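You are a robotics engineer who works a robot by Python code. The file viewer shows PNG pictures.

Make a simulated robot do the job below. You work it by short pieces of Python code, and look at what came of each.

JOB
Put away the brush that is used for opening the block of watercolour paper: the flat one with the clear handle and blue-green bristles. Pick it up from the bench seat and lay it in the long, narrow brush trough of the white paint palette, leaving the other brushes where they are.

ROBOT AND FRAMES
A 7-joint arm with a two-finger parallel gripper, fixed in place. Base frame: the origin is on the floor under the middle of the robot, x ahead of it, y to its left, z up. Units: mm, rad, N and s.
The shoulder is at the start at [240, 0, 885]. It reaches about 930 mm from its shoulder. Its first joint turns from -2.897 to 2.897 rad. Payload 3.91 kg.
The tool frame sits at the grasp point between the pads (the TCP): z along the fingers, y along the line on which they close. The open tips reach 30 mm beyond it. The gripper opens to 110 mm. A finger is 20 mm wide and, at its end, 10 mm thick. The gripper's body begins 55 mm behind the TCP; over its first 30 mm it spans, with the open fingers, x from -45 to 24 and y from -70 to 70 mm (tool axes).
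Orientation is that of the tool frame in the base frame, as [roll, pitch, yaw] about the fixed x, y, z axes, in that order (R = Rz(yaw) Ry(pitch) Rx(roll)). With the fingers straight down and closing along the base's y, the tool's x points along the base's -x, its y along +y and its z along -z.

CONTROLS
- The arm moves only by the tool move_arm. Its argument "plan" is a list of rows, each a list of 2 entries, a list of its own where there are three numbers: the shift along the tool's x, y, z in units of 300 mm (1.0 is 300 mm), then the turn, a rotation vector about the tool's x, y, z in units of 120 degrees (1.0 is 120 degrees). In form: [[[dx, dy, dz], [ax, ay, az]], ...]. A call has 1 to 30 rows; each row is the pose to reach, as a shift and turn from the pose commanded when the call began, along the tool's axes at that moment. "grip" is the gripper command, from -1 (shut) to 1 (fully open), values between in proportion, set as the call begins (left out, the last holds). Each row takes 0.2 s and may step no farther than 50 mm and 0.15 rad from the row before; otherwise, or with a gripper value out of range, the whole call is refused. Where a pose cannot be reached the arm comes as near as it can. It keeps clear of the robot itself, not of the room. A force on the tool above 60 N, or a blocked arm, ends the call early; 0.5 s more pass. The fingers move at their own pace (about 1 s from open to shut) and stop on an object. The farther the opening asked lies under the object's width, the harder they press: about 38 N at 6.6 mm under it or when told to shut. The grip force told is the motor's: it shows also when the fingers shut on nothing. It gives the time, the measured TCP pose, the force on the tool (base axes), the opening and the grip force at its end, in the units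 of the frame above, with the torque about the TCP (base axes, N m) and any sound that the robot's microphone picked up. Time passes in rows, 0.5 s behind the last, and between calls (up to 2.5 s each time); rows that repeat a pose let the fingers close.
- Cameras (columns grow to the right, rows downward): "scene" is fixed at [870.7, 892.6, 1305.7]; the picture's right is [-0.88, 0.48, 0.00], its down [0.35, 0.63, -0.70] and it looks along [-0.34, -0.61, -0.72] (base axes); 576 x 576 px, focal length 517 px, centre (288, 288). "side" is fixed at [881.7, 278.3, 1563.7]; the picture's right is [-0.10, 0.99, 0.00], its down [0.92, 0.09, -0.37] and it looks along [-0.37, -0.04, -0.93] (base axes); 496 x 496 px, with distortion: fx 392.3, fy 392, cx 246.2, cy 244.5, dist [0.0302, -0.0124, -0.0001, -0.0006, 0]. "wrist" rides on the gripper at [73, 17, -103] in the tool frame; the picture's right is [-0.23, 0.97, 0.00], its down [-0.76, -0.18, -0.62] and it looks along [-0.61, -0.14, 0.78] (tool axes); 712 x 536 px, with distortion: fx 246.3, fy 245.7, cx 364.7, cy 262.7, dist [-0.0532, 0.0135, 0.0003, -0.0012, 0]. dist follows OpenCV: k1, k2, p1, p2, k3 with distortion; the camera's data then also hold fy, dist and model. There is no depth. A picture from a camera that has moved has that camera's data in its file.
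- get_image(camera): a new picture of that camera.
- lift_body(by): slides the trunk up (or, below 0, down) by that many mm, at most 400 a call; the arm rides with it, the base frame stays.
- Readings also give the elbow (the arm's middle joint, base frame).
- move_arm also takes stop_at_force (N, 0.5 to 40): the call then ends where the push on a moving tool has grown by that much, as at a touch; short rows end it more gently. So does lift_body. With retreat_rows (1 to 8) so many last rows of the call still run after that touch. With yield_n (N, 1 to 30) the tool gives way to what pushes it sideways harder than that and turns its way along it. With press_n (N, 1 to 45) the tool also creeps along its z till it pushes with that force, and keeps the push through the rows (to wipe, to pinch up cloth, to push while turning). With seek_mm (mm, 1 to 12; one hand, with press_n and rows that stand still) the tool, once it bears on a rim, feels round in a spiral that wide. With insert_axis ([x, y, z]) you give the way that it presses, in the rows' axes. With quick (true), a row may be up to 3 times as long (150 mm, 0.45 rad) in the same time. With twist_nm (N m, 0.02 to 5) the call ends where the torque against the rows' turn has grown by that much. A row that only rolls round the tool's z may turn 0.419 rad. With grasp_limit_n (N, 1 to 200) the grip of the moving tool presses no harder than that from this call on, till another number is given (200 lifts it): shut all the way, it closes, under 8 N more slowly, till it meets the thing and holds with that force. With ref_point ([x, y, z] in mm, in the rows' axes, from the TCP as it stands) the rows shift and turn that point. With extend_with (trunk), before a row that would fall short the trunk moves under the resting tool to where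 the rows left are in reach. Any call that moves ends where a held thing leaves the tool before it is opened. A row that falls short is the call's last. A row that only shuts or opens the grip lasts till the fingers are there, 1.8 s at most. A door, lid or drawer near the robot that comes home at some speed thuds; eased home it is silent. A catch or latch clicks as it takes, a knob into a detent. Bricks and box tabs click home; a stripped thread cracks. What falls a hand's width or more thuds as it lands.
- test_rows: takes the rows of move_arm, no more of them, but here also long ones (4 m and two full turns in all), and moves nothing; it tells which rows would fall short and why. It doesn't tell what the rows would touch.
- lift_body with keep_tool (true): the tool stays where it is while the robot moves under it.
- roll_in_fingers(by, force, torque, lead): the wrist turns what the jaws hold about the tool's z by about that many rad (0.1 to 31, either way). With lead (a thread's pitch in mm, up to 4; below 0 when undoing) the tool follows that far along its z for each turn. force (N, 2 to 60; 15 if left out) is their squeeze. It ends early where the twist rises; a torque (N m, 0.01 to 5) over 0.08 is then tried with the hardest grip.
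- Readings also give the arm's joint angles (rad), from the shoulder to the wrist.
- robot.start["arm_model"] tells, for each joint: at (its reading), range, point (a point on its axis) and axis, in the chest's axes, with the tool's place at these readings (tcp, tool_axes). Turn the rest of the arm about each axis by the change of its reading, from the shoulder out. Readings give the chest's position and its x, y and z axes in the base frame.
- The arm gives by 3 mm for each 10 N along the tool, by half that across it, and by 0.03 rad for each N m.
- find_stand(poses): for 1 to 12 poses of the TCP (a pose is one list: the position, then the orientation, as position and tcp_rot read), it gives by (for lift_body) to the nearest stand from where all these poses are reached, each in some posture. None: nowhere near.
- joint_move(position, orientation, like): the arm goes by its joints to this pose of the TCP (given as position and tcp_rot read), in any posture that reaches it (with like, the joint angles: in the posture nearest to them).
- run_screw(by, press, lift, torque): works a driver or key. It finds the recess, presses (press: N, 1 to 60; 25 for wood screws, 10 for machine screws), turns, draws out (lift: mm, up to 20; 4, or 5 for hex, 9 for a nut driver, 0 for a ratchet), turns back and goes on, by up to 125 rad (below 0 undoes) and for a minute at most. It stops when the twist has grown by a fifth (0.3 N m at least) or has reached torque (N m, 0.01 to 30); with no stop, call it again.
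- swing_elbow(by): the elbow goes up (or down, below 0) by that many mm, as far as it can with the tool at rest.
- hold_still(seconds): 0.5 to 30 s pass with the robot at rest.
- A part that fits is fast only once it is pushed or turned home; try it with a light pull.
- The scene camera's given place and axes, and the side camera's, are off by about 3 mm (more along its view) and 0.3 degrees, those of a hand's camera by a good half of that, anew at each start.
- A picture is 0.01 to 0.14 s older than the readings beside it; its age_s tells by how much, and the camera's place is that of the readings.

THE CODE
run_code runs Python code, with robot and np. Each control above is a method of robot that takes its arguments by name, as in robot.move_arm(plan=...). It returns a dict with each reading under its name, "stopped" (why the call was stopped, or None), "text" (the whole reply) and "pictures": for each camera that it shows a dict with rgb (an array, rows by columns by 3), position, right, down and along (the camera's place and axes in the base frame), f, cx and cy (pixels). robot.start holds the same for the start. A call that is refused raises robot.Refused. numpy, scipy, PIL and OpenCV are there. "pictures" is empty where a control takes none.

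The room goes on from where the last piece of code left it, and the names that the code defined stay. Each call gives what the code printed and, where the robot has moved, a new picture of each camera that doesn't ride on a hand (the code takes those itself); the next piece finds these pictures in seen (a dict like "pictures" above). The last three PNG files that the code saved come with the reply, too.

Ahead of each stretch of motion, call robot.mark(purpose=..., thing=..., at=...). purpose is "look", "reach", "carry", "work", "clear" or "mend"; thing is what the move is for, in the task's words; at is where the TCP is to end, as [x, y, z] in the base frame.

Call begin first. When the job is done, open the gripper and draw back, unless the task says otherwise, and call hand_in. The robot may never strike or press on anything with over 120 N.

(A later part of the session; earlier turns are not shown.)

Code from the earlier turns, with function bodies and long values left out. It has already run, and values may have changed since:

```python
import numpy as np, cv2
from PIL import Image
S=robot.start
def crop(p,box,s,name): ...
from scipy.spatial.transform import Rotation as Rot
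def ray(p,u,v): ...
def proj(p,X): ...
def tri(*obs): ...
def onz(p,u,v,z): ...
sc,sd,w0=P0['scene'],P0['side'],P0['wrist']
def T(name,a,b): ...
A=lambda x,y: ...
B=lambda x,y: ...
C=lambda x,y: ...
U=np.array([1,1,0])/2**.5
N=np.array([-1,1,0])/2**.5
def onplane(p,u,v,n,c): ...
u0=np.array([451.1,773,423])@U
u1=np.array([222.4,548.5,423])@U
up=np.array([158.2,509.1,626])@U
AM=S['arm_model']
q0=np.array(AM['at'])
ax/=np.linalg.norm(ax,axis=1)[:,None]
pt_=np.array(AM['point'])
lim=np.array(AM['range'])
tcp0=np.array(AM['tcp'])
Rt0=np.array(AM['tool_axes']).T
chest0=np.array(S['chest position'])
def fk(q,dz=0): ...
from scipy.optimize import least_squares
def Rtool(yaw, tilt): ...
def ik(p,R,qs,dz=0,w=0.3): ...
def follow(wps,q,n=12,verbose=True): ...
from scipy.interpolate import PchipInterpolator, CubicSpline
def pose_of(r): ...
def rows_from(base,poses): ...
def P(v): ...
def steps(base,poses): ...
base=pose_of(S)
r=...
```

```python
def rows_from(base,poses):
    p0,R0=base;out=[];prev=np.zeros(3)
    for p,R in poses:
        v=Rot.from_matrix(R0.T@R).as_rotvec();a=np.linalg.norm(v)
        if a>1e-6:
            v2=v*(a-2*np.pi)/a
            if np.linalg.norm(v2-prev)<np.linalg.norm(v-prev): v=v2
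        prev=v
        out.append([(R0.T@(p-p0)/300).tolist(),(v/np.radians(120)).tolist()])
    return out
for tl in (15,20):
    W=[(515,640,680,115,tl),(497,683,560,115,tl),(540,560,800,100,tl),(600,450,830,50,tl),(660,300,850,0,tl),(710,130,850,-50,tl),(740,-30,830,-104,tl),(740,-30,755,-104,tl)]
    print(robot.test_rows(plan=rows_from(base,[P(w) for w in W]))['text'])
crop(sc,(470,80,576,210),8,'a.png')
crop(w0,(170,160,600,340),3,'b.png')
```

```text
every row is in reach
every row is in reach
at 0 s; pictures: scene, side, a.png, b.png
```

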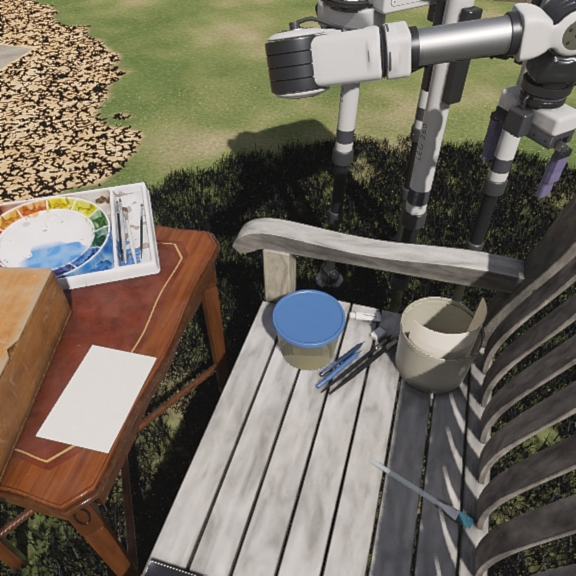

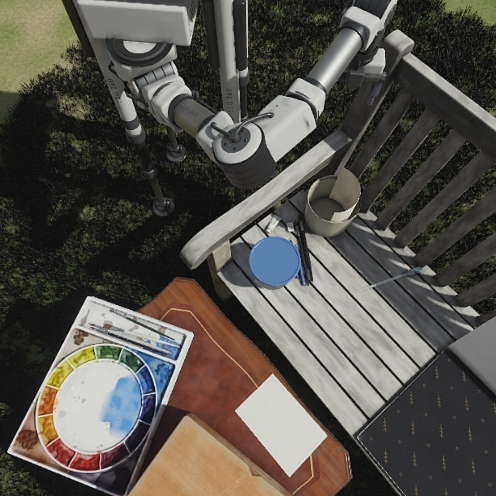

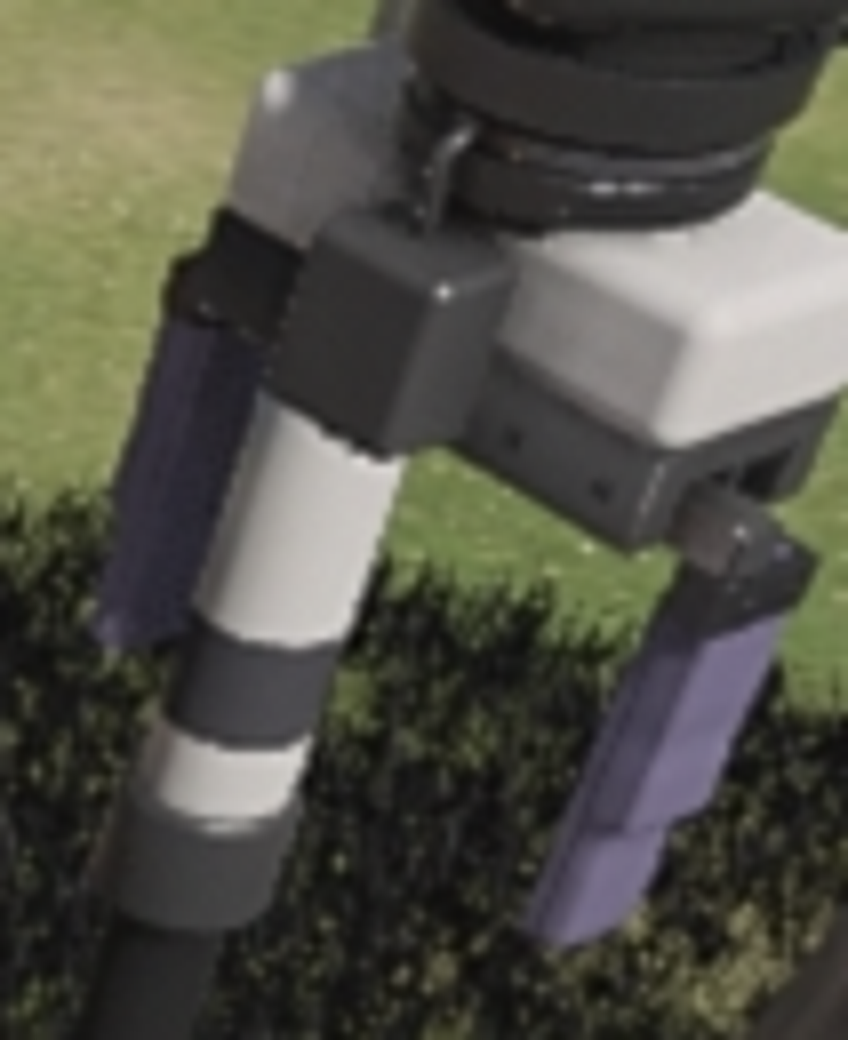

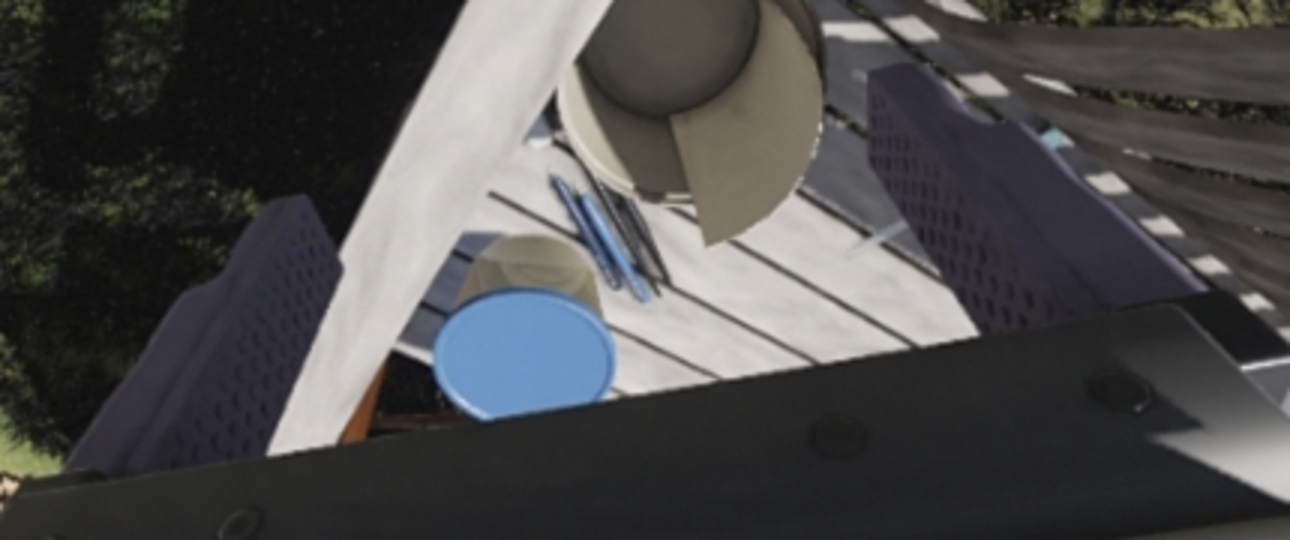

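```python
TL=17
def ease(n):
    s=np.linspace(0,1,n+1)[1:];return 0.5*(s+s*s*(3-2*s))
def line(a,b,n): return [P(np.array(a,float)*(1-s)+np.array(b,float)*s) for s in ease(n)]
G=np.array([499,679,455.5]);Rg=Rtool(115,TL)
hov=G-Rg[:,2]*100
print(hov)
poses=line((*base[0],180,0),(hov[0],hov[1],hov[2]+110,115,TL),12)
print(steps(base,poses))
robot.mark(purpose='reach',thing='the flat brush with the clear handle and blue-green bristles',at=G.tolist())
r=robot.move_arm(plan=rows_from(base,poses),grip=-0.35)
print(r['text']); cmd=poses[-1]
w1=robot.get_image(camera='wrist')['pictures']['wrist']
Image.fromarray(w1['rgb']).resize((1424,1072),Image.BICUBIC).save('a.png')
```

```text
[511.36 652.5  551.13]
(np.float64(44.10236188082578), 0.12146507807599523)
time_s: 3.0
position: [512.7, 651.9, 659.1]
tcp_rot: [-3.141, -0.294, 2.007]
force: [-1.1, -0.4, -0.9]
ft_torque: [0.02, 0.01, 0.0]
opening: 35.9
grasp_force: 0.0
joint angles: [-0.618, 1.513, -1.555, 0.983, -1.506, 1.283, -0.424]
elbow: [511.6, 238.0, 866.1]
joints allow a turn about the tool's z of: [3.491, -2.443]
trunk travel left (down, up): [-400.0, 282.0]
chest position: [140.8, 0.7, 884.7]
chest axes: [[1.0, 0.0, 0.0], [0.0, 1.0, 0.0], [0.0, 0.0, 1.0]]
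at 3 s; pictures: scene, side, a.png
```

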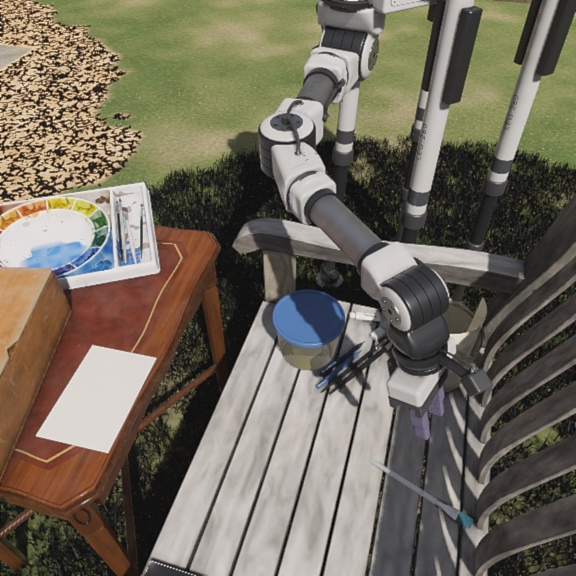

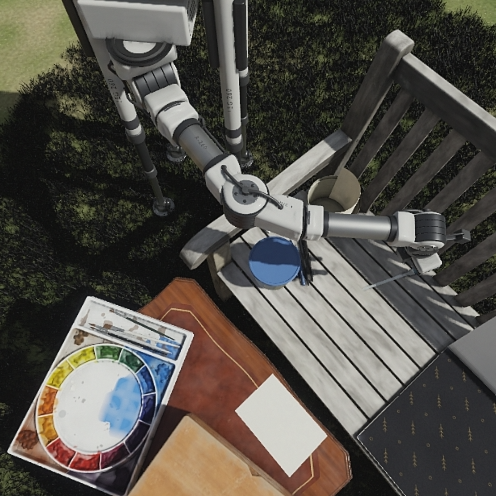

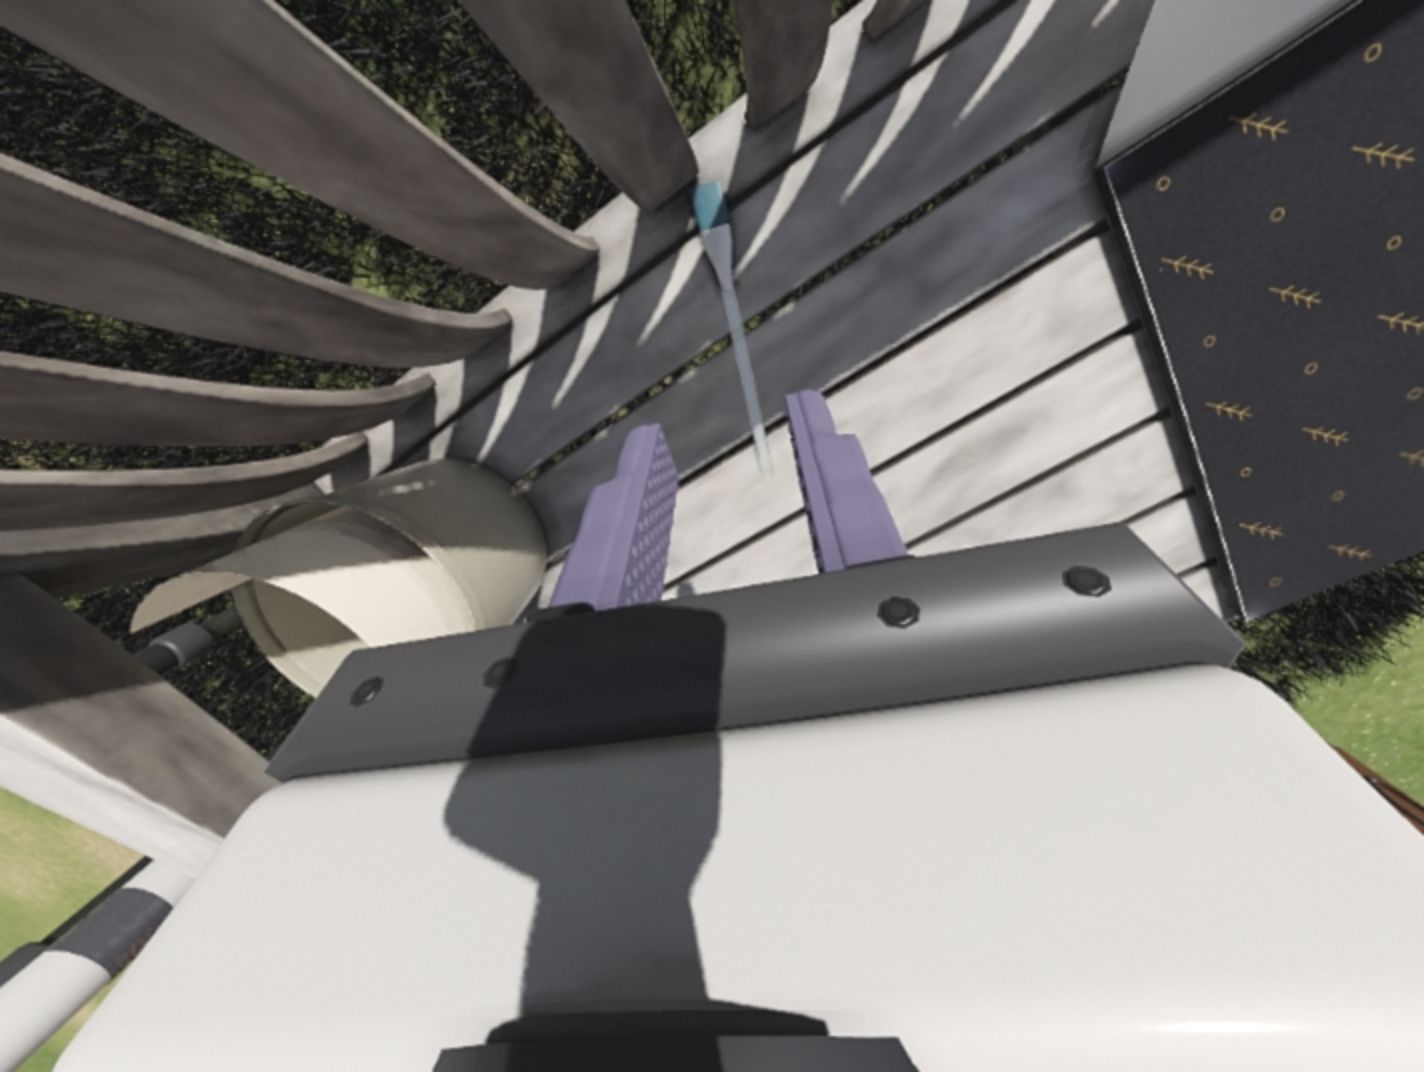

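```python
P1=dict(seen)
crop(P1['scene'],(370,320,510,450),8,'a.png')
crop(P1['side'],(390,195,490,285),10,'b.png')
crop(w1,(320,75,420,255),6,'c.png')
print(w1['position'])
for nm,c in (('scene',P1['scene']),('side',P1['side'])): print(nm,proj(c,w1['position']))
```

```text
[510.2 695.  778.3]
scene [[471.36 385.52]]
side [[456.12 237.96]]
at 3 s; pictures: a.png, b.png, c.png
```

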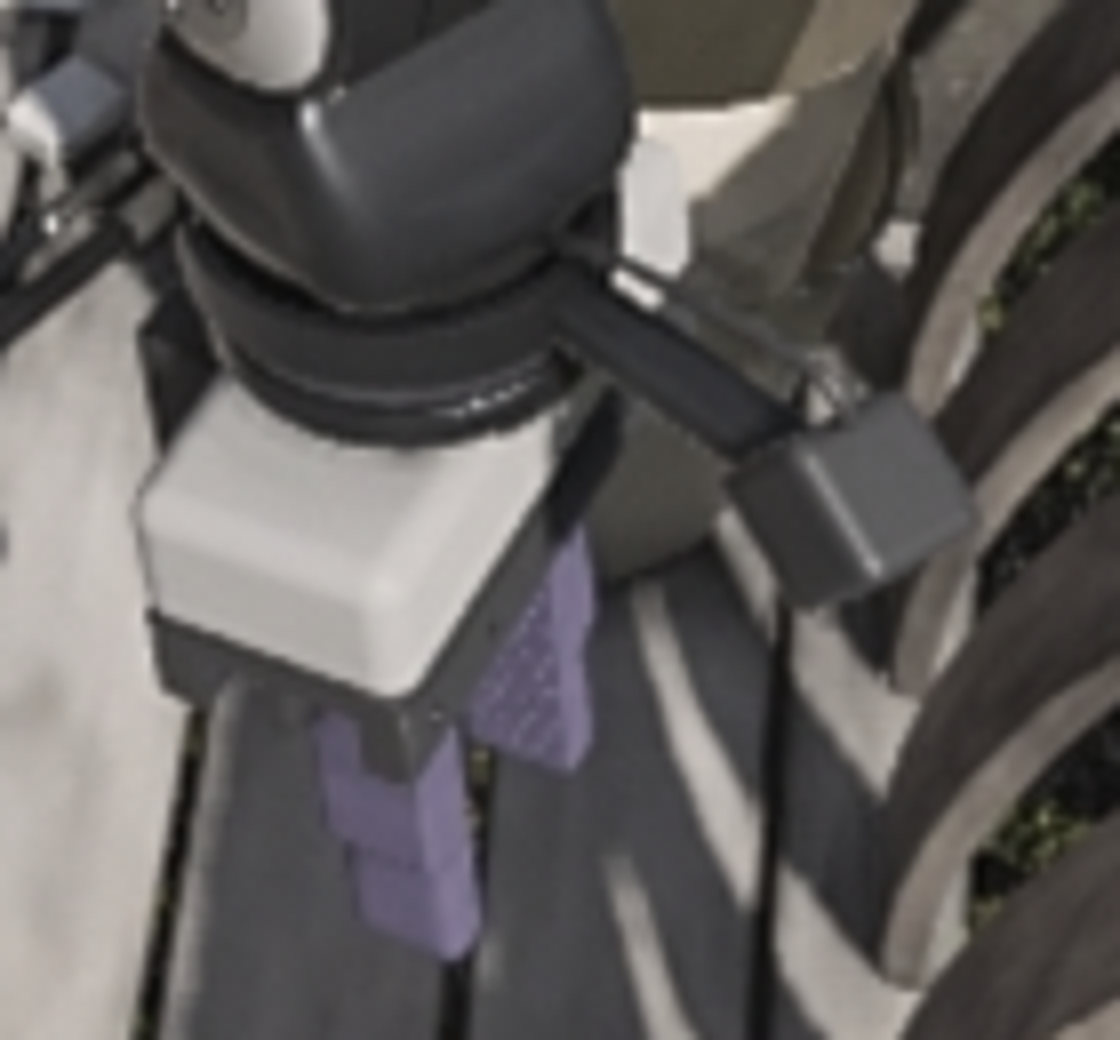

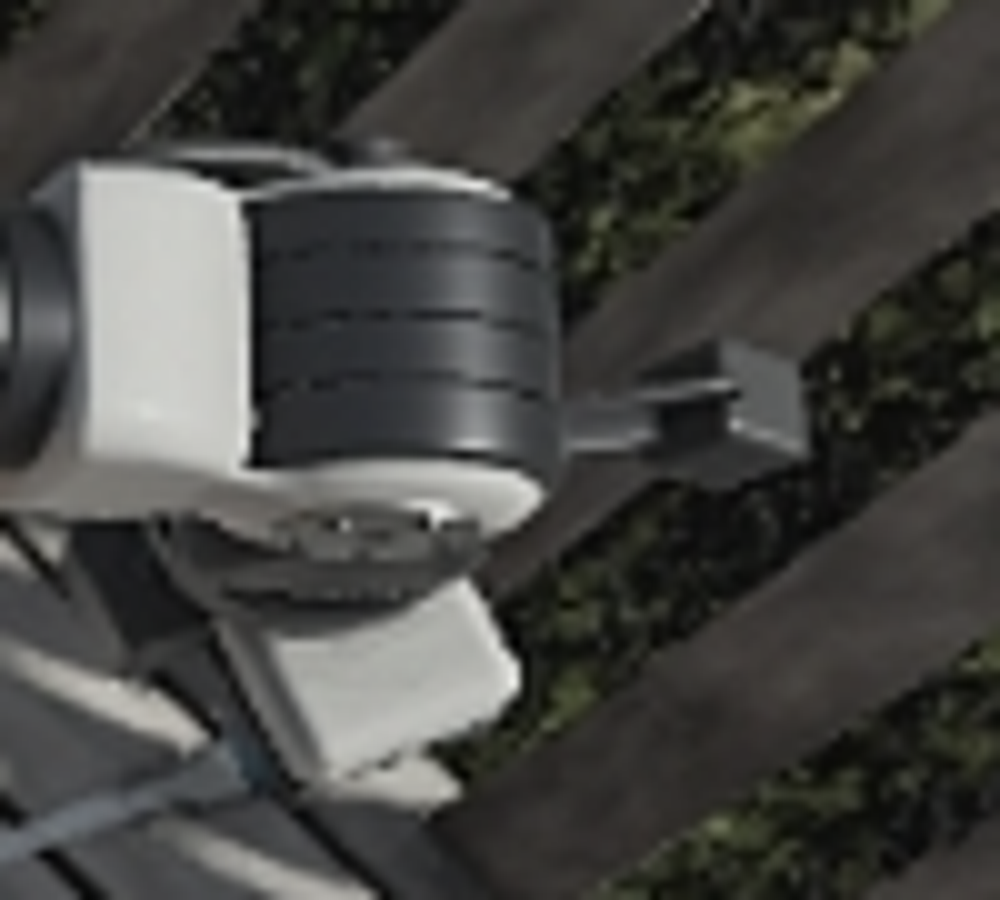

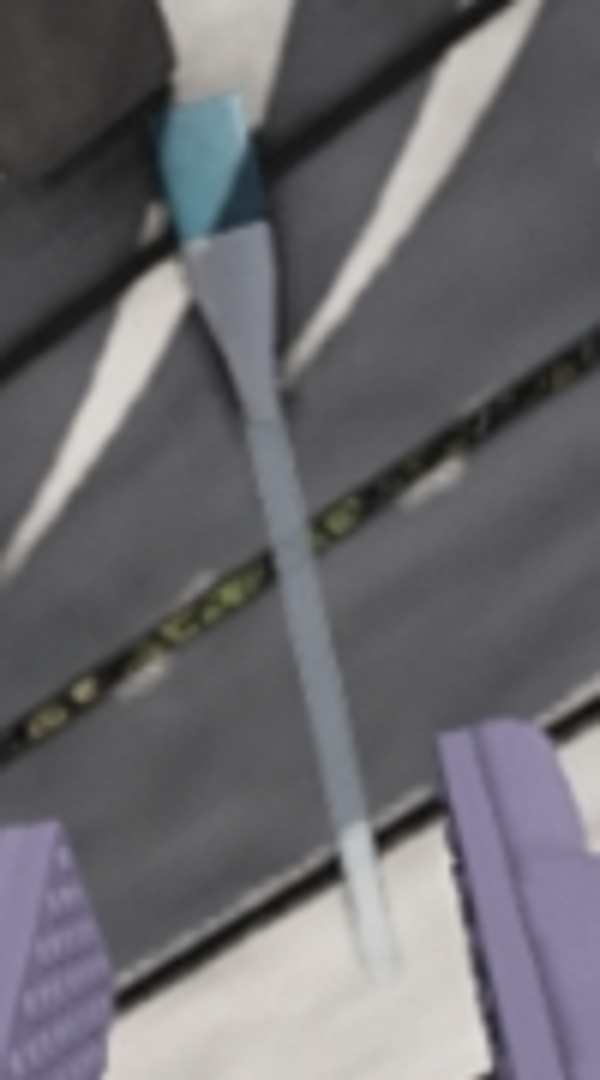

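```python
p1,R1=pose_of(r)
for a,b in [((975,515),(802,365)),((878,575),(808,455)),((900,392),(725,340)),((810,605),(725,490))]:
    X,e=tri((P1['scene'],370+a[0]/8,320+a[1]/8),(P1['side'],390+b[0]/10,195+b[1]/10))
    Xt=R1.T@(X-p1);Xg=G+Rg@Xt
    print(Xt,e,'at grasp n,z',Xg@N,Xg[2])
Wc=lambda x,y:(320+x/6,75+y/6)
A=lambda x,y:(340+x/6,420+y/6);B=lambda x,y:(340+x/8,240+y/8)
for nm,w,a,b in [('tip',(380,980),(175,238),(180,398)),('ferr end',(227,231),(708,573),(585,250)),('brist end',(195,102),(790,628),(650,232)),('ferr start',(262,420),(585,497),None)]:
    obs=[(w1,*Wc(*w)),(sc,*A(*a))]+([(sd,*B(*b))] if b else [])
    print(nm,*tri(*obs),onz(w1,*Wc(*w),427))
print('width',np.linalg.norm(onz(w1,*Wc(185,241),427)-onz(w1,*Wc(270,221),427)),np.linalg.norm(onz(w1,*Wc(277,570),427)-onz(w1,*Wc(311,562),427)))
```

```text
[  98.31   17.33 -117.9 ] [0.34 0.34] at grasp n,z 177.3061587111457 596.9947633687557
[  90.34   34.84 -118.78] [0.38 0.38] at grasp n,z 163.9130019425512 595.5038730407906
[  84.3     8.35 -128.66] [0.31 0.31] at grasp n,z 164.83085121133723 603.1816452995249
[  78.3    32.22 -103.23] [1.1 1.1] at grasp n,z 158.2591447019594 577.1137581567705
tip [537.81 592.36 421.28] [1.34 1.41 1.88] [536.17 594.62 427.  ]
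ferr end [466.09 744.98 424.94] [1.71 0.96 1.1 ] [465.79 746.32 427.  ]
brist end [456.57 767.48 427.13] [2.12 1.25 1.47] [454.49 768.17 427.  ]
ferr start [480.9  711.57 423.71] [0.68 0.68] [480.78 711.96 427.  ]
width 18.282741662823355 7.811387276072301
at 3 s; pictures: none, as the robot has not moved
```

```python
r=robot.lift_body(by=-110)
print(r['text'])
cmd=(cmd[0]+[0,0,-110],cmd[1])
w2=robot.get_image(camera='wrist')['pictures']['wrist']
Image.fromarray(w2['rgb']).resize((1424,1072),Image.BICUBIC).save('a.png')
crop(w2,(290,20,450,280),4,'b.png')
```

```text
time_s: 4.8
position: [510.5, 652.0, 550.9]
tcp_rot: [3.141, -0.296, 2.007]
force: [-0.1, 0.0, 0.0]
ft_torque: [0.0, 0.01, 0.01]
opening: 35.9
grasp_force: 0.0
joint angles: [-0.616, 1.515, -1.548, 0.988, -1.511, 1.288, -0.421]
elbow: [511.5, 239.0, 754.0]
trunk travel left (down, up): [-290.0, 392.0]
chest position: [141.6, -0.4, 771.7]
chest axes: [[1.0, 0.0, 0.0001], [0.0, 1.0, 0.0001], [-0.0001, -0.0001, 1.0]]
at 5 s; pictures: scene, side, a.png, b.png
```

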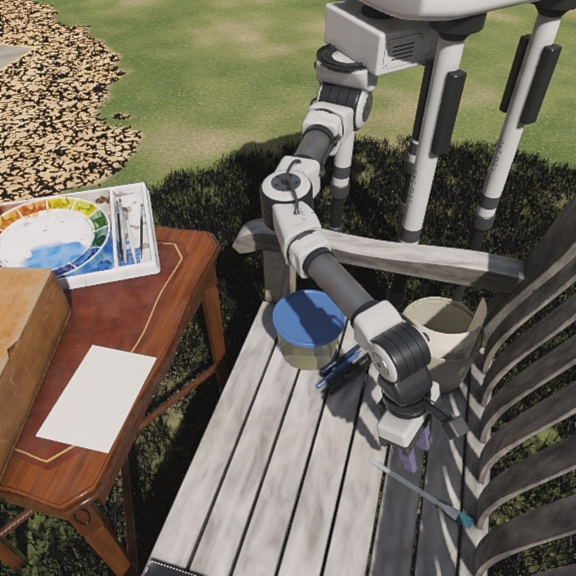

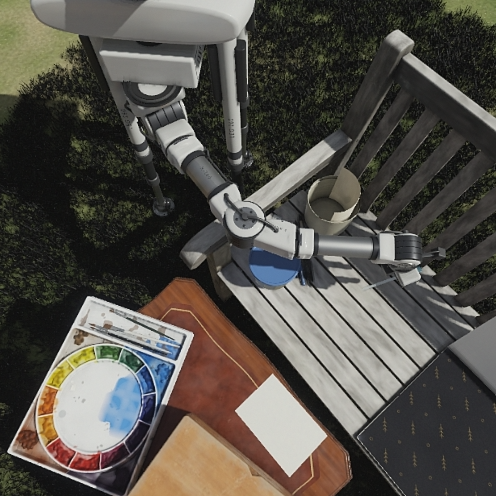

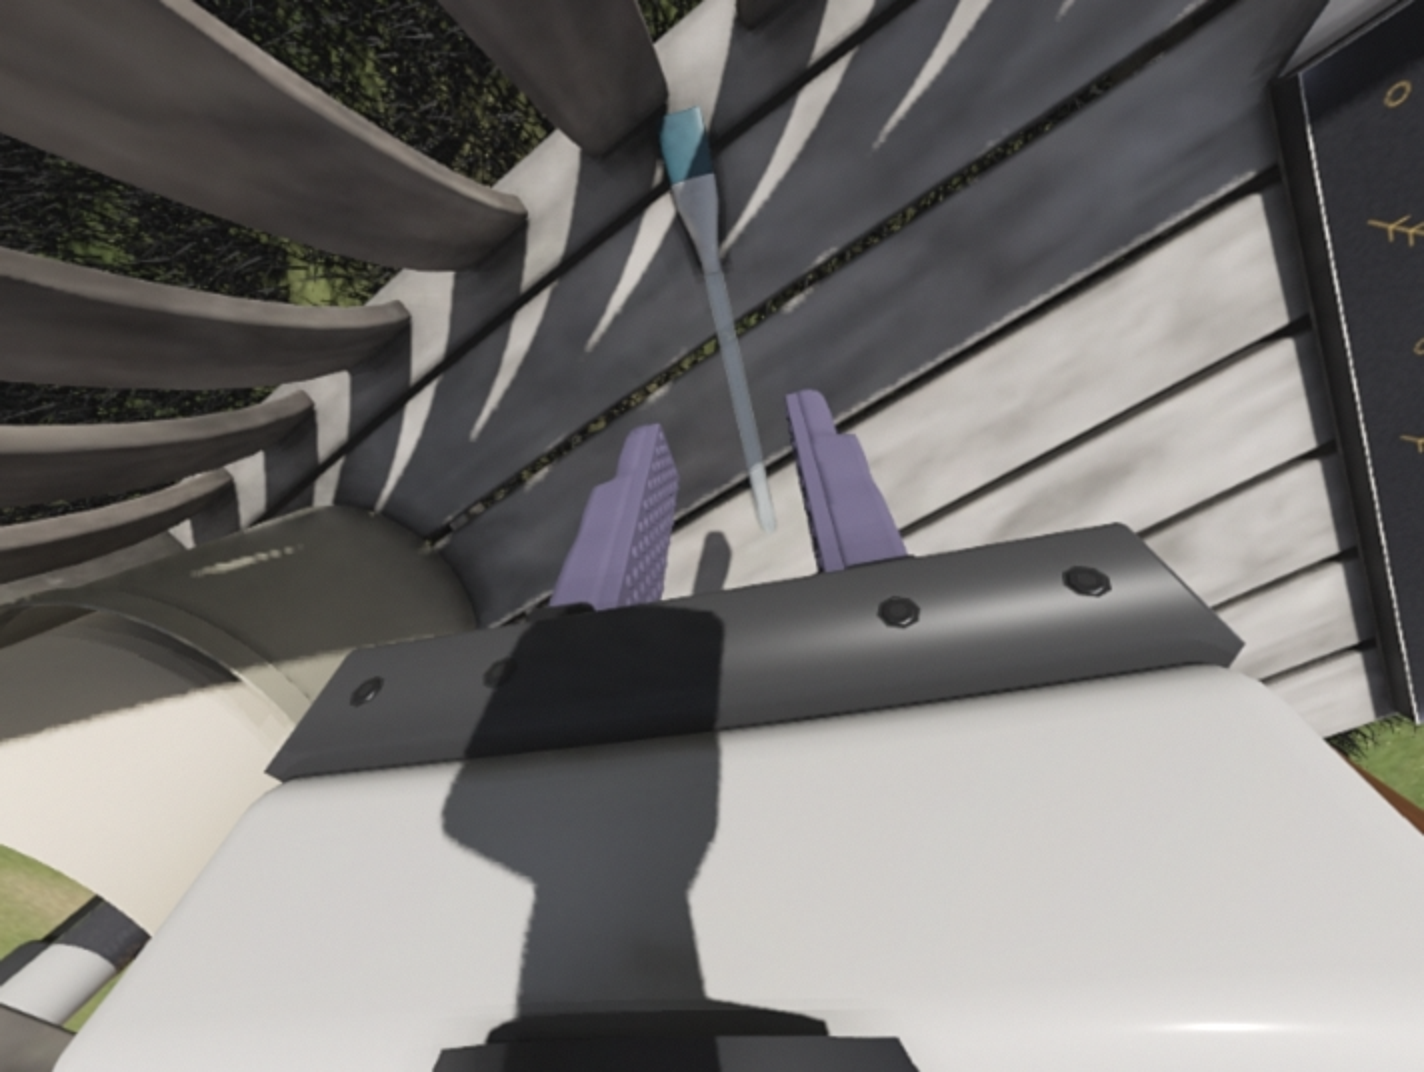

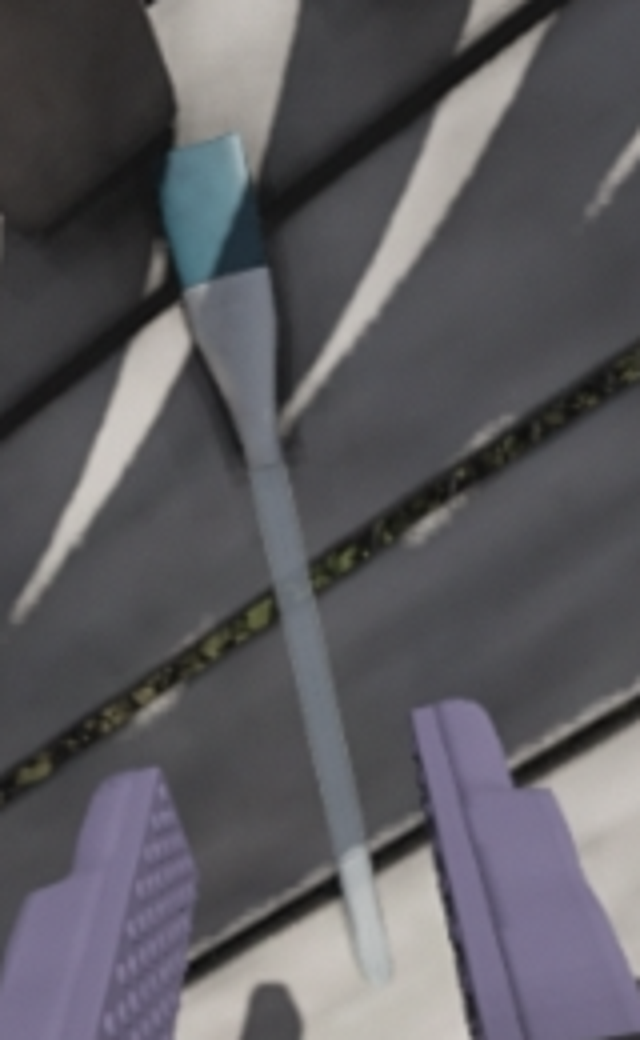

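```python
p2,R2=pose_of(r)
W2=lambda x,y:(290+x/4,20+y/4)
for nm,t,px in [('L+',(10,-17.95,30),(160,768)),('L-',(-10,-17.95,30),(198,878)),('R+',(10,17.95,30),(413,710))]:
    print(nm,proj(w2,p2+R2@np.array(t)),W2(*px), R2.T@(onplane(w2,*W2(*px),R2[:,2],(p2+30*R2[:,2])@R2[:,2])-p2))
for nm,w,v,a,b in [('tip',(380,980),(378,985),(175,238),(180,398)),('ferr end',(227,231),(226,278),(708,573),(585,250)),('ferr start',(262,420),(266,465),(585,497),None),('shadow',(356,825),(353,850),(297,305),(288,360))]:
    obs=[(w1,*Wc(*w)),(w2,*W2(*v)),(sc,*A(*a))]+([(sd,*B(*b))] if b else [])
    print(nm,*tri(*obs),'wrist only',tri(*obs[:2])[0],onz(w2,*W2(*v),426))
# seat height by plane sweep between the two wrist pictures
g1=cv2.cvtColor(w1['rgb'],cv2.COLOR_RGB2GRAY).astype(np.float32);g2=cv2.cvtColor(w2['rgb'],cv2.COLOR_RGB2GRAY).astype(np.float32)
def ortho(p,g,z,us,ns):
    uu,nn=np.meshgrid(us,ns);X=uu[...,None]*U+nn[...,None]*N+[0,0,z]
    px=proj(p,X.reshape(-1,3)).reshape(*uu.shape,2).astype(np.float32)-0.5
    return cv2.remap(g,px[...,0],px[...,1],cv2.INTER_LINEAR)
us=np.arange(700,1020,1.);ns=np.arange(90,205,1.)
best=[]
for z in np.arange(410,436,1.):
    a,b=ortho(w1,g1,z,us,ns),ortho(w2,g2,z,us,ns)
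    res=cv2.matchTemplate(a,b[5:-5,5:-5],cv2.TM_CCOEFF_NORMED);_,mv,_,ml=cv2.minMaxLoc(res)
    best.append((z,round(float(res[5,5]),4),round(mv,4),ml))
print(best)
```

```text
L+ [[331.01 214.13]] (330.0, 212.0) [ 11.47 -18.11  30.  ]
L- [[340.57 241.3 ]] (339.5, 239.5) [ -8.52 -18.22  30.  ]
R+ [[390.51 201.48]] (393.25, 197.5) [12.06 19.88 30.  ]
tip [537.6  592.52 420.46] [0.96 0.75 1.81 1.88] wrist only [537.24 592.19 418.06] [536.75 595.56 426.  ]
ferr end [466.07 745.44 425.41] [1.2  1.55 1.33 1.65] wrist only [466.16 746.12 429.05] [465.74 746.85 426.  ]
ferr start [481.34 712.06 425.15] [0.71 0.77 0.94] wrist only [480.6  712.71 420.59] [481.58 712.75 426.  ]
shadow [521.79 630.28 429.78] [0.81 1.1  2.12 1.59] wrist only [521.46 630.2  425.7 ] [521.44 630.28 426.  ]
[(np.float64(410.0), 0.793, 0.8101, (5, 4)), (np.float64(411.0), 0.792, 0.8071, (4, 4)), (np.float64(412.0), 0.7911, 0.8048, (4, 4)), (np.float64(413.0), 0.7901, 0.8024, (4, 4)), (np.float64(414.0), 0.7888, 0.7997, (4, 4)), (np.float64(415.0), 0.7873, 0.7966, (4, 4)), (np.float64(416.0), 0.7854, 0.7932, (4, 4)), (np.float64(417.0), 0.7834, 0.7896, (4, 4)), (np.float64(418.0), 0.7812, 0.7857, (4, 4)), (np.float64(419.0), 0.7785, 0.7814, (4, 4)), (np.float64(420.0), 0.7754, 0.7765, (4, 4)), (np.float64(421.0), 0.7717, 0.7717, (5, 5)), (np.float64(422.0), 0.768, 0.768, (5, 5)), (np.float64(423.0), 0.7636, 0.7636, (5, 5)), (np.float64(424.0), 0.759, 0.759, (5, 5)), (np.float64(425.0), 0.754, 0.754, (5, 5)), (np.float64(426.0), 0.7488, 0.7495, (4, 5)), (np.float64(427.0), 0.7434, 0.7458, (4, 5)), (np.float64(428.0), 0.7377, 0.7416, (4, 5)), (np.float64(429.0), 0.7314, 0.7369, (4, 5)), (np.float64(430.0), 0.7249, 0.732, (4, 5)), (np.float64(431.0), 0.7181, 0.7268, (4, 5)), (np.float64(432.0), 0.7108, 0.7209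, (4, 5)), (np.float64(433.0), 0.7028, 0.7144, (4, 5)), (np.float64(434.0), 0.6947, 0.7076, (4, 5)), (np.float64(435.0), 0.687, 0.7031, (5, 6))]
at 5 s; pictures: none, as the robot has not moved
```

```python
m=np.ones(g1.shape,np.float32);m[255:]=0;m[188:,265:465]=0;m[:,:270]=0
def hp(a): return cv2.GaussianBlur(a,(0,0),1.0)-cv2.GaussianBlur(a,(0,0),6)
us=np.arange(760,1000,.5);ns=np.arange(60,205,.5)
out=[]
for z in np.arange(412,432,1.):
    a,b=hp(ortho(w1,g1,z,us,ns)),hp(ortho(w2,g2,z,us,ns))
    mm=cv2.erode(((ortho(w1,m,z,us,ns)>.99)&(ortho(w2,m,z,us,ns)>.99)).astype(np.uint8),np.ones((25,25)))>0
    out.append((float(z),round(float(np.corrcoef(a[mm],b[mm])[0,1]),4)))
print(out)
a_=np.array([536.75,595.56,426]);b_=np.array([465.74,746.85,426]);d=(b_-a_)/np.linalg.norm(b_-a_)
print('yaw',np.degrees(np.arctan2(d[1],d[0])))
yb=np.array([d[1],-d[0],0])
Gp=a_+d*92-yb*1.0
print(Gp)
q,e=ik(np.array([*Gp[:2],453]),Rtool(115.1,TL),np.array(r['joint angles']),-113);print(q,e,fk(q,-113)[2])
print(robot.test_rows(plan=rows_from(cmd,[P((*Gp[:2],450,115.1,TL))]))['text'])
```

```text
[(412.0, 0.9049), (413.0, 0.9132), (414.0, 0.9215), (415.0, 0.929), (416.0, 0.9352), (417.0, 0.9395), (418.0, 0.9423), (419.0, 0.9438), (420.0, 0.9437), (421.0, 0.9424), (422.0, 0.9395), (423.0, 0.9352), (424.0, 0.9295), (425.0, 0.9225), (426.0, 0.9141), (427.0, 0.9041), (428.0, 0.8925), (429.0, 0.8791), (430.0, 0.8643), (431.0, 0.8481)]
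yaw 115.1436455976592
[496.75 678.42 426.  ]
[-0.76  1.38 -1.58  0.76 -1.54  1.17 -0.52] 0.0003470697333244899 [[240.8    0.8  871.7 ]
 [240.8    0.8  771.7 ]
 [317.67  73.91 751.73]
 [472.76 270.14 704.57]
 [512.38 382.08 684.03]
 [522.2  624.19 649.05]
 [513.54 642.72 582.11]]
every row is in reach
at 5 s; pictures: scene, side
```

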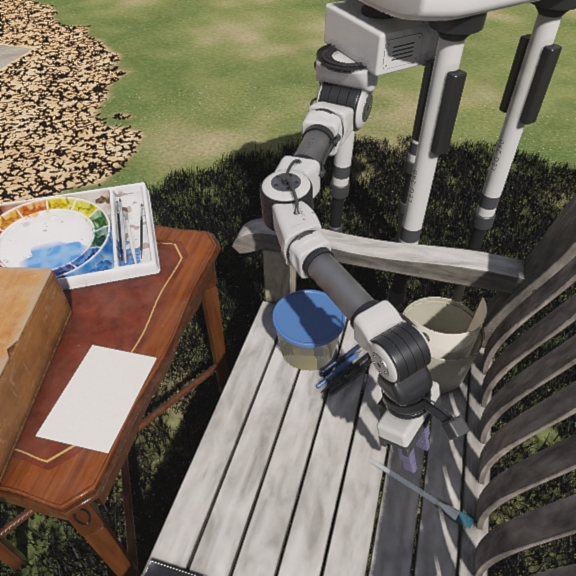

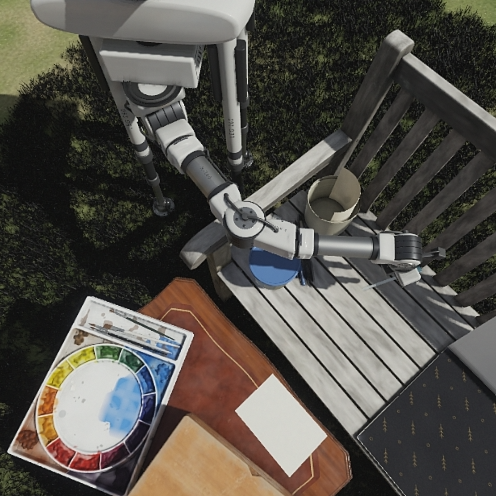

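```python
YG=115.1
G=np.array([497.0,678.0,451.5])
robot.mark(purpose='reach',thing='the flat brush with the clear handle and blue-green bristles',at=G.tolist())
poses=line((*cmd[0],115,TL),(G[0]+0.8,G[1]-1.8,459,YG,TL),5)
r=robot.move_arm(plan=rows_from(cmd,poses),grip=-0.55);cmd=poses[-1]
print(r['text'])
if r['stopped'] is None:
    poses=line((*cmd[0],YG,TL),(*G,YG,TL),3)
    r=robot.move_arm(plan=rows_from(cmd,poses),stop_at_force=3);cmd=poses[-1]
    print(r['text'])
w3=robot.get_image(camera='wrist')['pictures']['wrist']
crop(w3,(240,0,500,310),4,'a.png')
```

```text
time_s: 6.3
position: [496.4, 675.5, 457.4]
tcp_rot: [3.141, -0.294, 2.007]
force: [0.3, -0.1, 0.1]
ft_torque: [0.0, 0.01, -0.01]
opening: 24.4
grasp_force: 0.2
joint angles: [-0.75, 1.391, -1.587, 0.777, -1.543, 1.173, -0.51]
elbow: [475.1, 266.4, 708.0]
joints allow a turn about the tool's z of: [3.491, -2.443]
trunk travel left (down, up): [-290.0, 392.0]
chest position: [141.6, -0.4, 771.7]
chest axes: [[1.0, 0.0, 0.0001], [0.0, 1.0, 0.0001], [-0.0001, -0.0001, 1.0]]
time_s: 7.6
position: [497.3, 674.6, 452.3]
tcp_rot: [3.141, -0.296, 2.007]
force: [0.4, 0.5, 0.2]
ft_torque: [0.0, 0.0, -0.02]
opening: 24.4
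grasp_force: 0.1
joint angles: [-0.759, 1.384, -1.588, 0.759, -1.543, 1.164, -0.52]
elbow: [473.8, 266.7, 705.5]
joints allow a turn about the tool's z of: [3.491, -2.443]
trunk travel left (down, up): [-287.0, 395.0]
chest position: [141.6, -0.4, 771.7]
chest axes: [[1.0, 0.0, 0.0], [0.0, 1.0, 0.0], [0.0, 0.0, 1.0]]
stopped in row 3: the force on the tool changed by as much as was asked; the commanded pose now lies on the row's line, as far along as the tool got
at 8 s; pictures: scene, side, a.png
```

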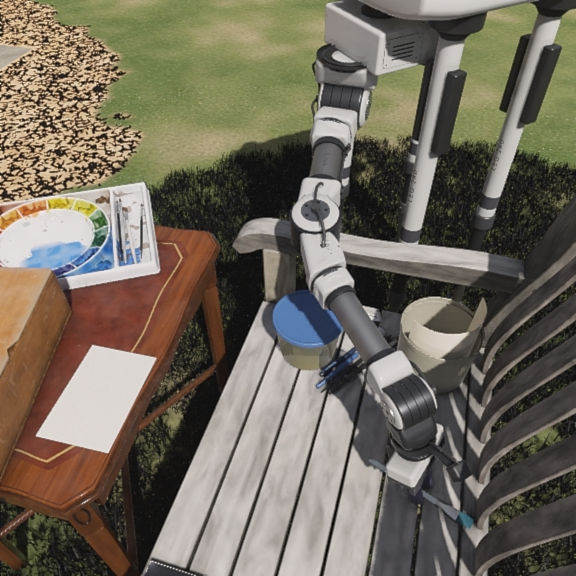

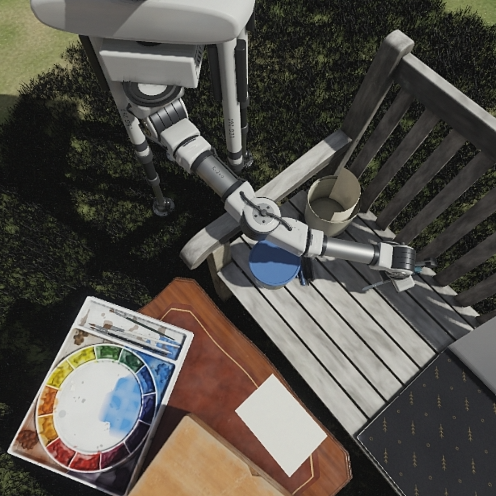

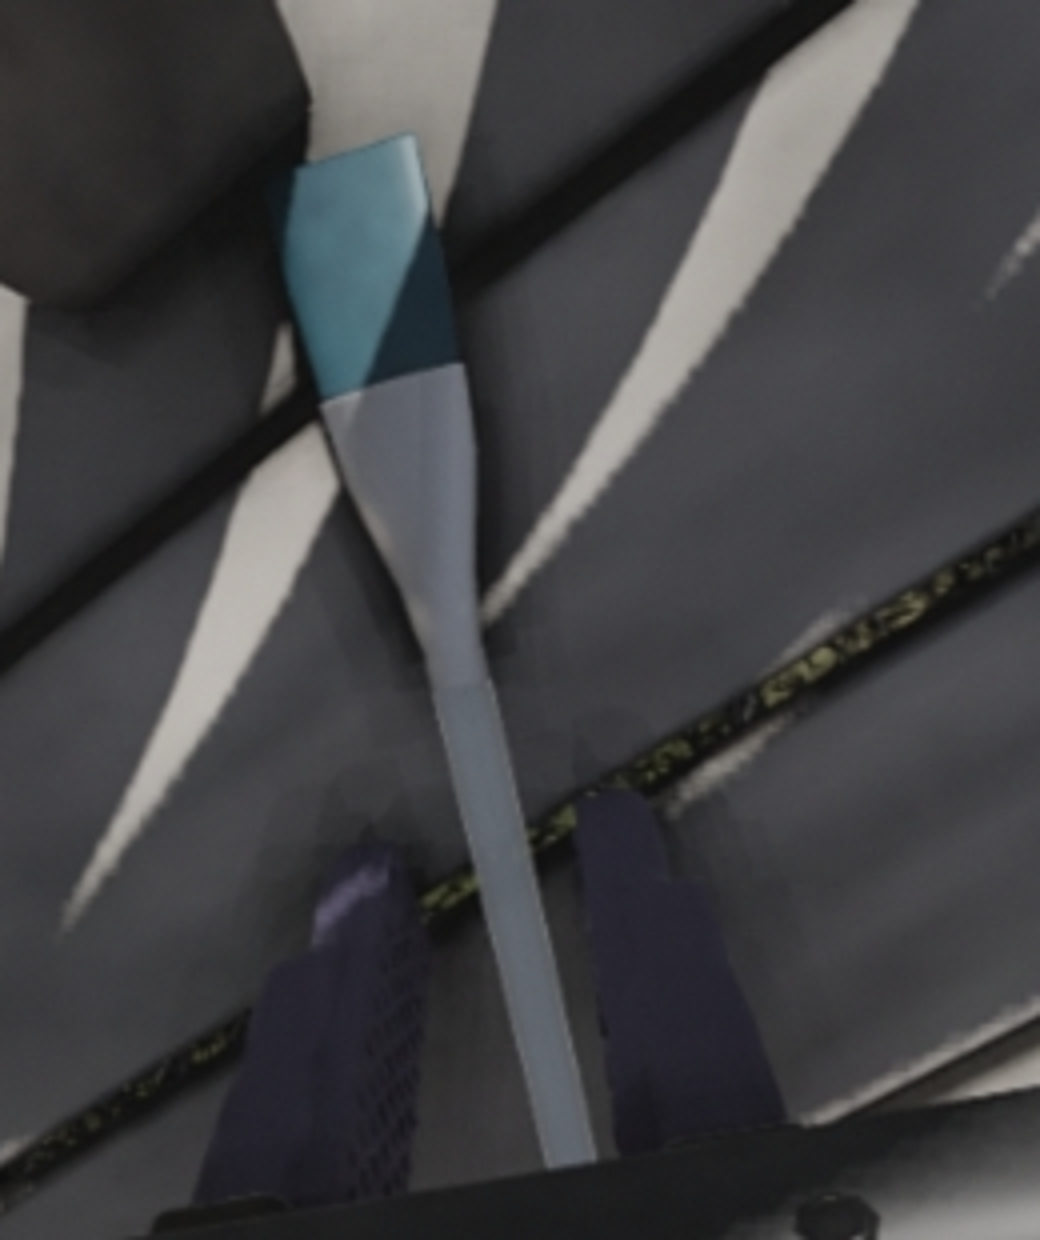

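```python
cmd=(G+[0.1,-0.2,0.8],cmd[1])
robot.mark(purpose='reach',thing='the flat brush with the clear handle and blue-green bristles',at=cmd[0].tolist())
r=robot.move_arm(plan=[[[0,0,0],[0,0,0]]],grip=-1,grasp_limit_n=20)
print(r['text'])
w4=robot.get_image(camera='wrist')['pictures']['wrist']
crop(w4,(240,0,500,310),4,'a.png')
```

```text
time_s: 9.3
position: [497.0, 675.0, 451.9]
tcp_rot: [3.141, -0.294, 2.007]
force: [-0.7, 0.5, -0.1]
mean force: [-0.16, -0.22, -0.11]
ft_torque: [-0.04, -0.03, 0.03]
opening: 6.7
grasp_force: 33.6
joint angles: [-0.756, 1.384, -1.59, 0.766, -1.545, 1.164, -0.513]
elbow: [472.7, 267.6, 704.0]
joints allow a turn about the tool's z of: [3.491, -2.443]
trunk travel left (down, up): [-287.0, 395.0]
chest position: [141.6, -0.4, 771.7]
chest axes: [[1.0, 0.0, 0.0], [0.0, 1.0, 0.0], [0.0, 0.0, 1.0]]
at 9 s; pictures: scene, side, a.png
```

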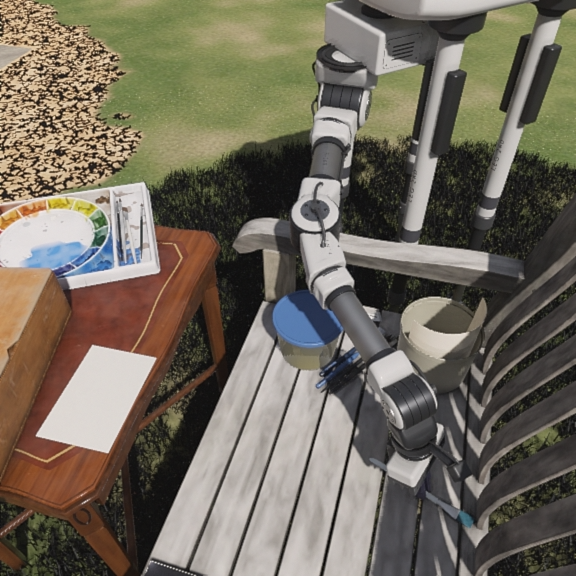

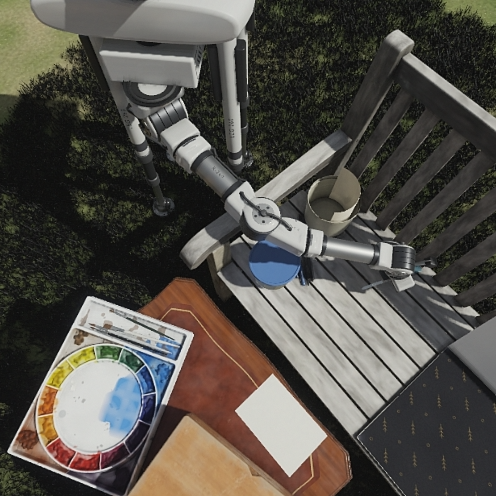

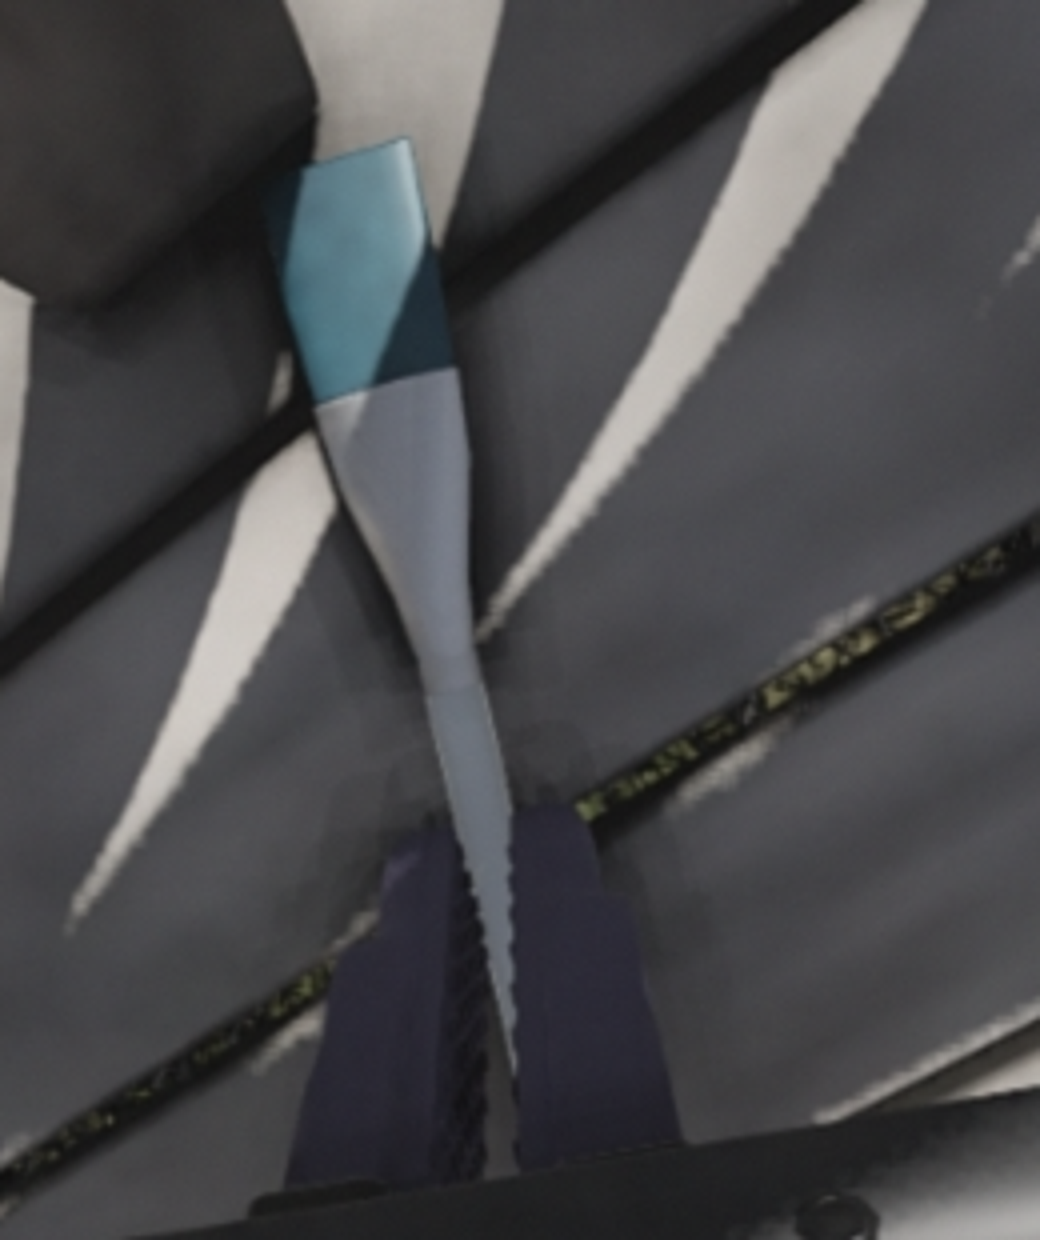

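```python
pg,Rgm=pose_of(r)
def spline(W,ts,n,e=True):
    f=PchipInterpolator(ts,np.array(W,float),axis=0)
    s=ease(n) if e else np.linspace(0,1,n+1)[1:]
    return [P(f(ts[0]+x*(ts[-1]-ts[0]))) for x in s]
c=cmd[0]
W=[(*c,YG,TL),(c[0]+5,c[1]-10,c[2]+9,YG,TL),(c[0]+16,c[1]-34,c[2]+50,YG,TL),(538,595,610,105,TL)]
poses=[P(W[1])]+spline(W[1:],[0,0.3,1],6)
print(steps(cmd,poses))
robot.mark(purpose='carry',thing='the flat brush, to the brush trough of the palette',at=[741,-15,648])
r=robot.move_arm(plan=rows_from(cmd,poses));cmd=poses[-1]
print(r['text'])
w5=robot.get_image(camera='wrist')['pictures']['wrist']
crop(w5,(240,0,500,310),4,'a.png')
```

```text
(np.float64(34.92486175417606), 0.061024721161064784)
time_s: 11.1
position: [537.9, 594.4, 608.5]
tcp_rot: [-3.14, -0.293, 1.83]
force: [0.0, 0.7, -0.3]
ft_torque: [-0.02, -0.03, -0.01]
opening: 6.7
grasp_force: 35.0
joint angles: [-0.41, 1.607, -1.531, 1.262, -1.497, 1.33, -0.162]
elbow: [556.0, 175.7, 788.2]
joints allow a turn about the tool's z of: [3.142, -2.793]
trunk travel left (down, up): [-287.0, 395.0]
chest position: [141.7, -0.4, 771.6]
chest axes: [[1.0, 0.0, -0.0001], [0.0, 1.0, -0.0001], [0.0001, 0.0001, 1.0]]
at 11 s; pictures: scene, side, a.png
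```

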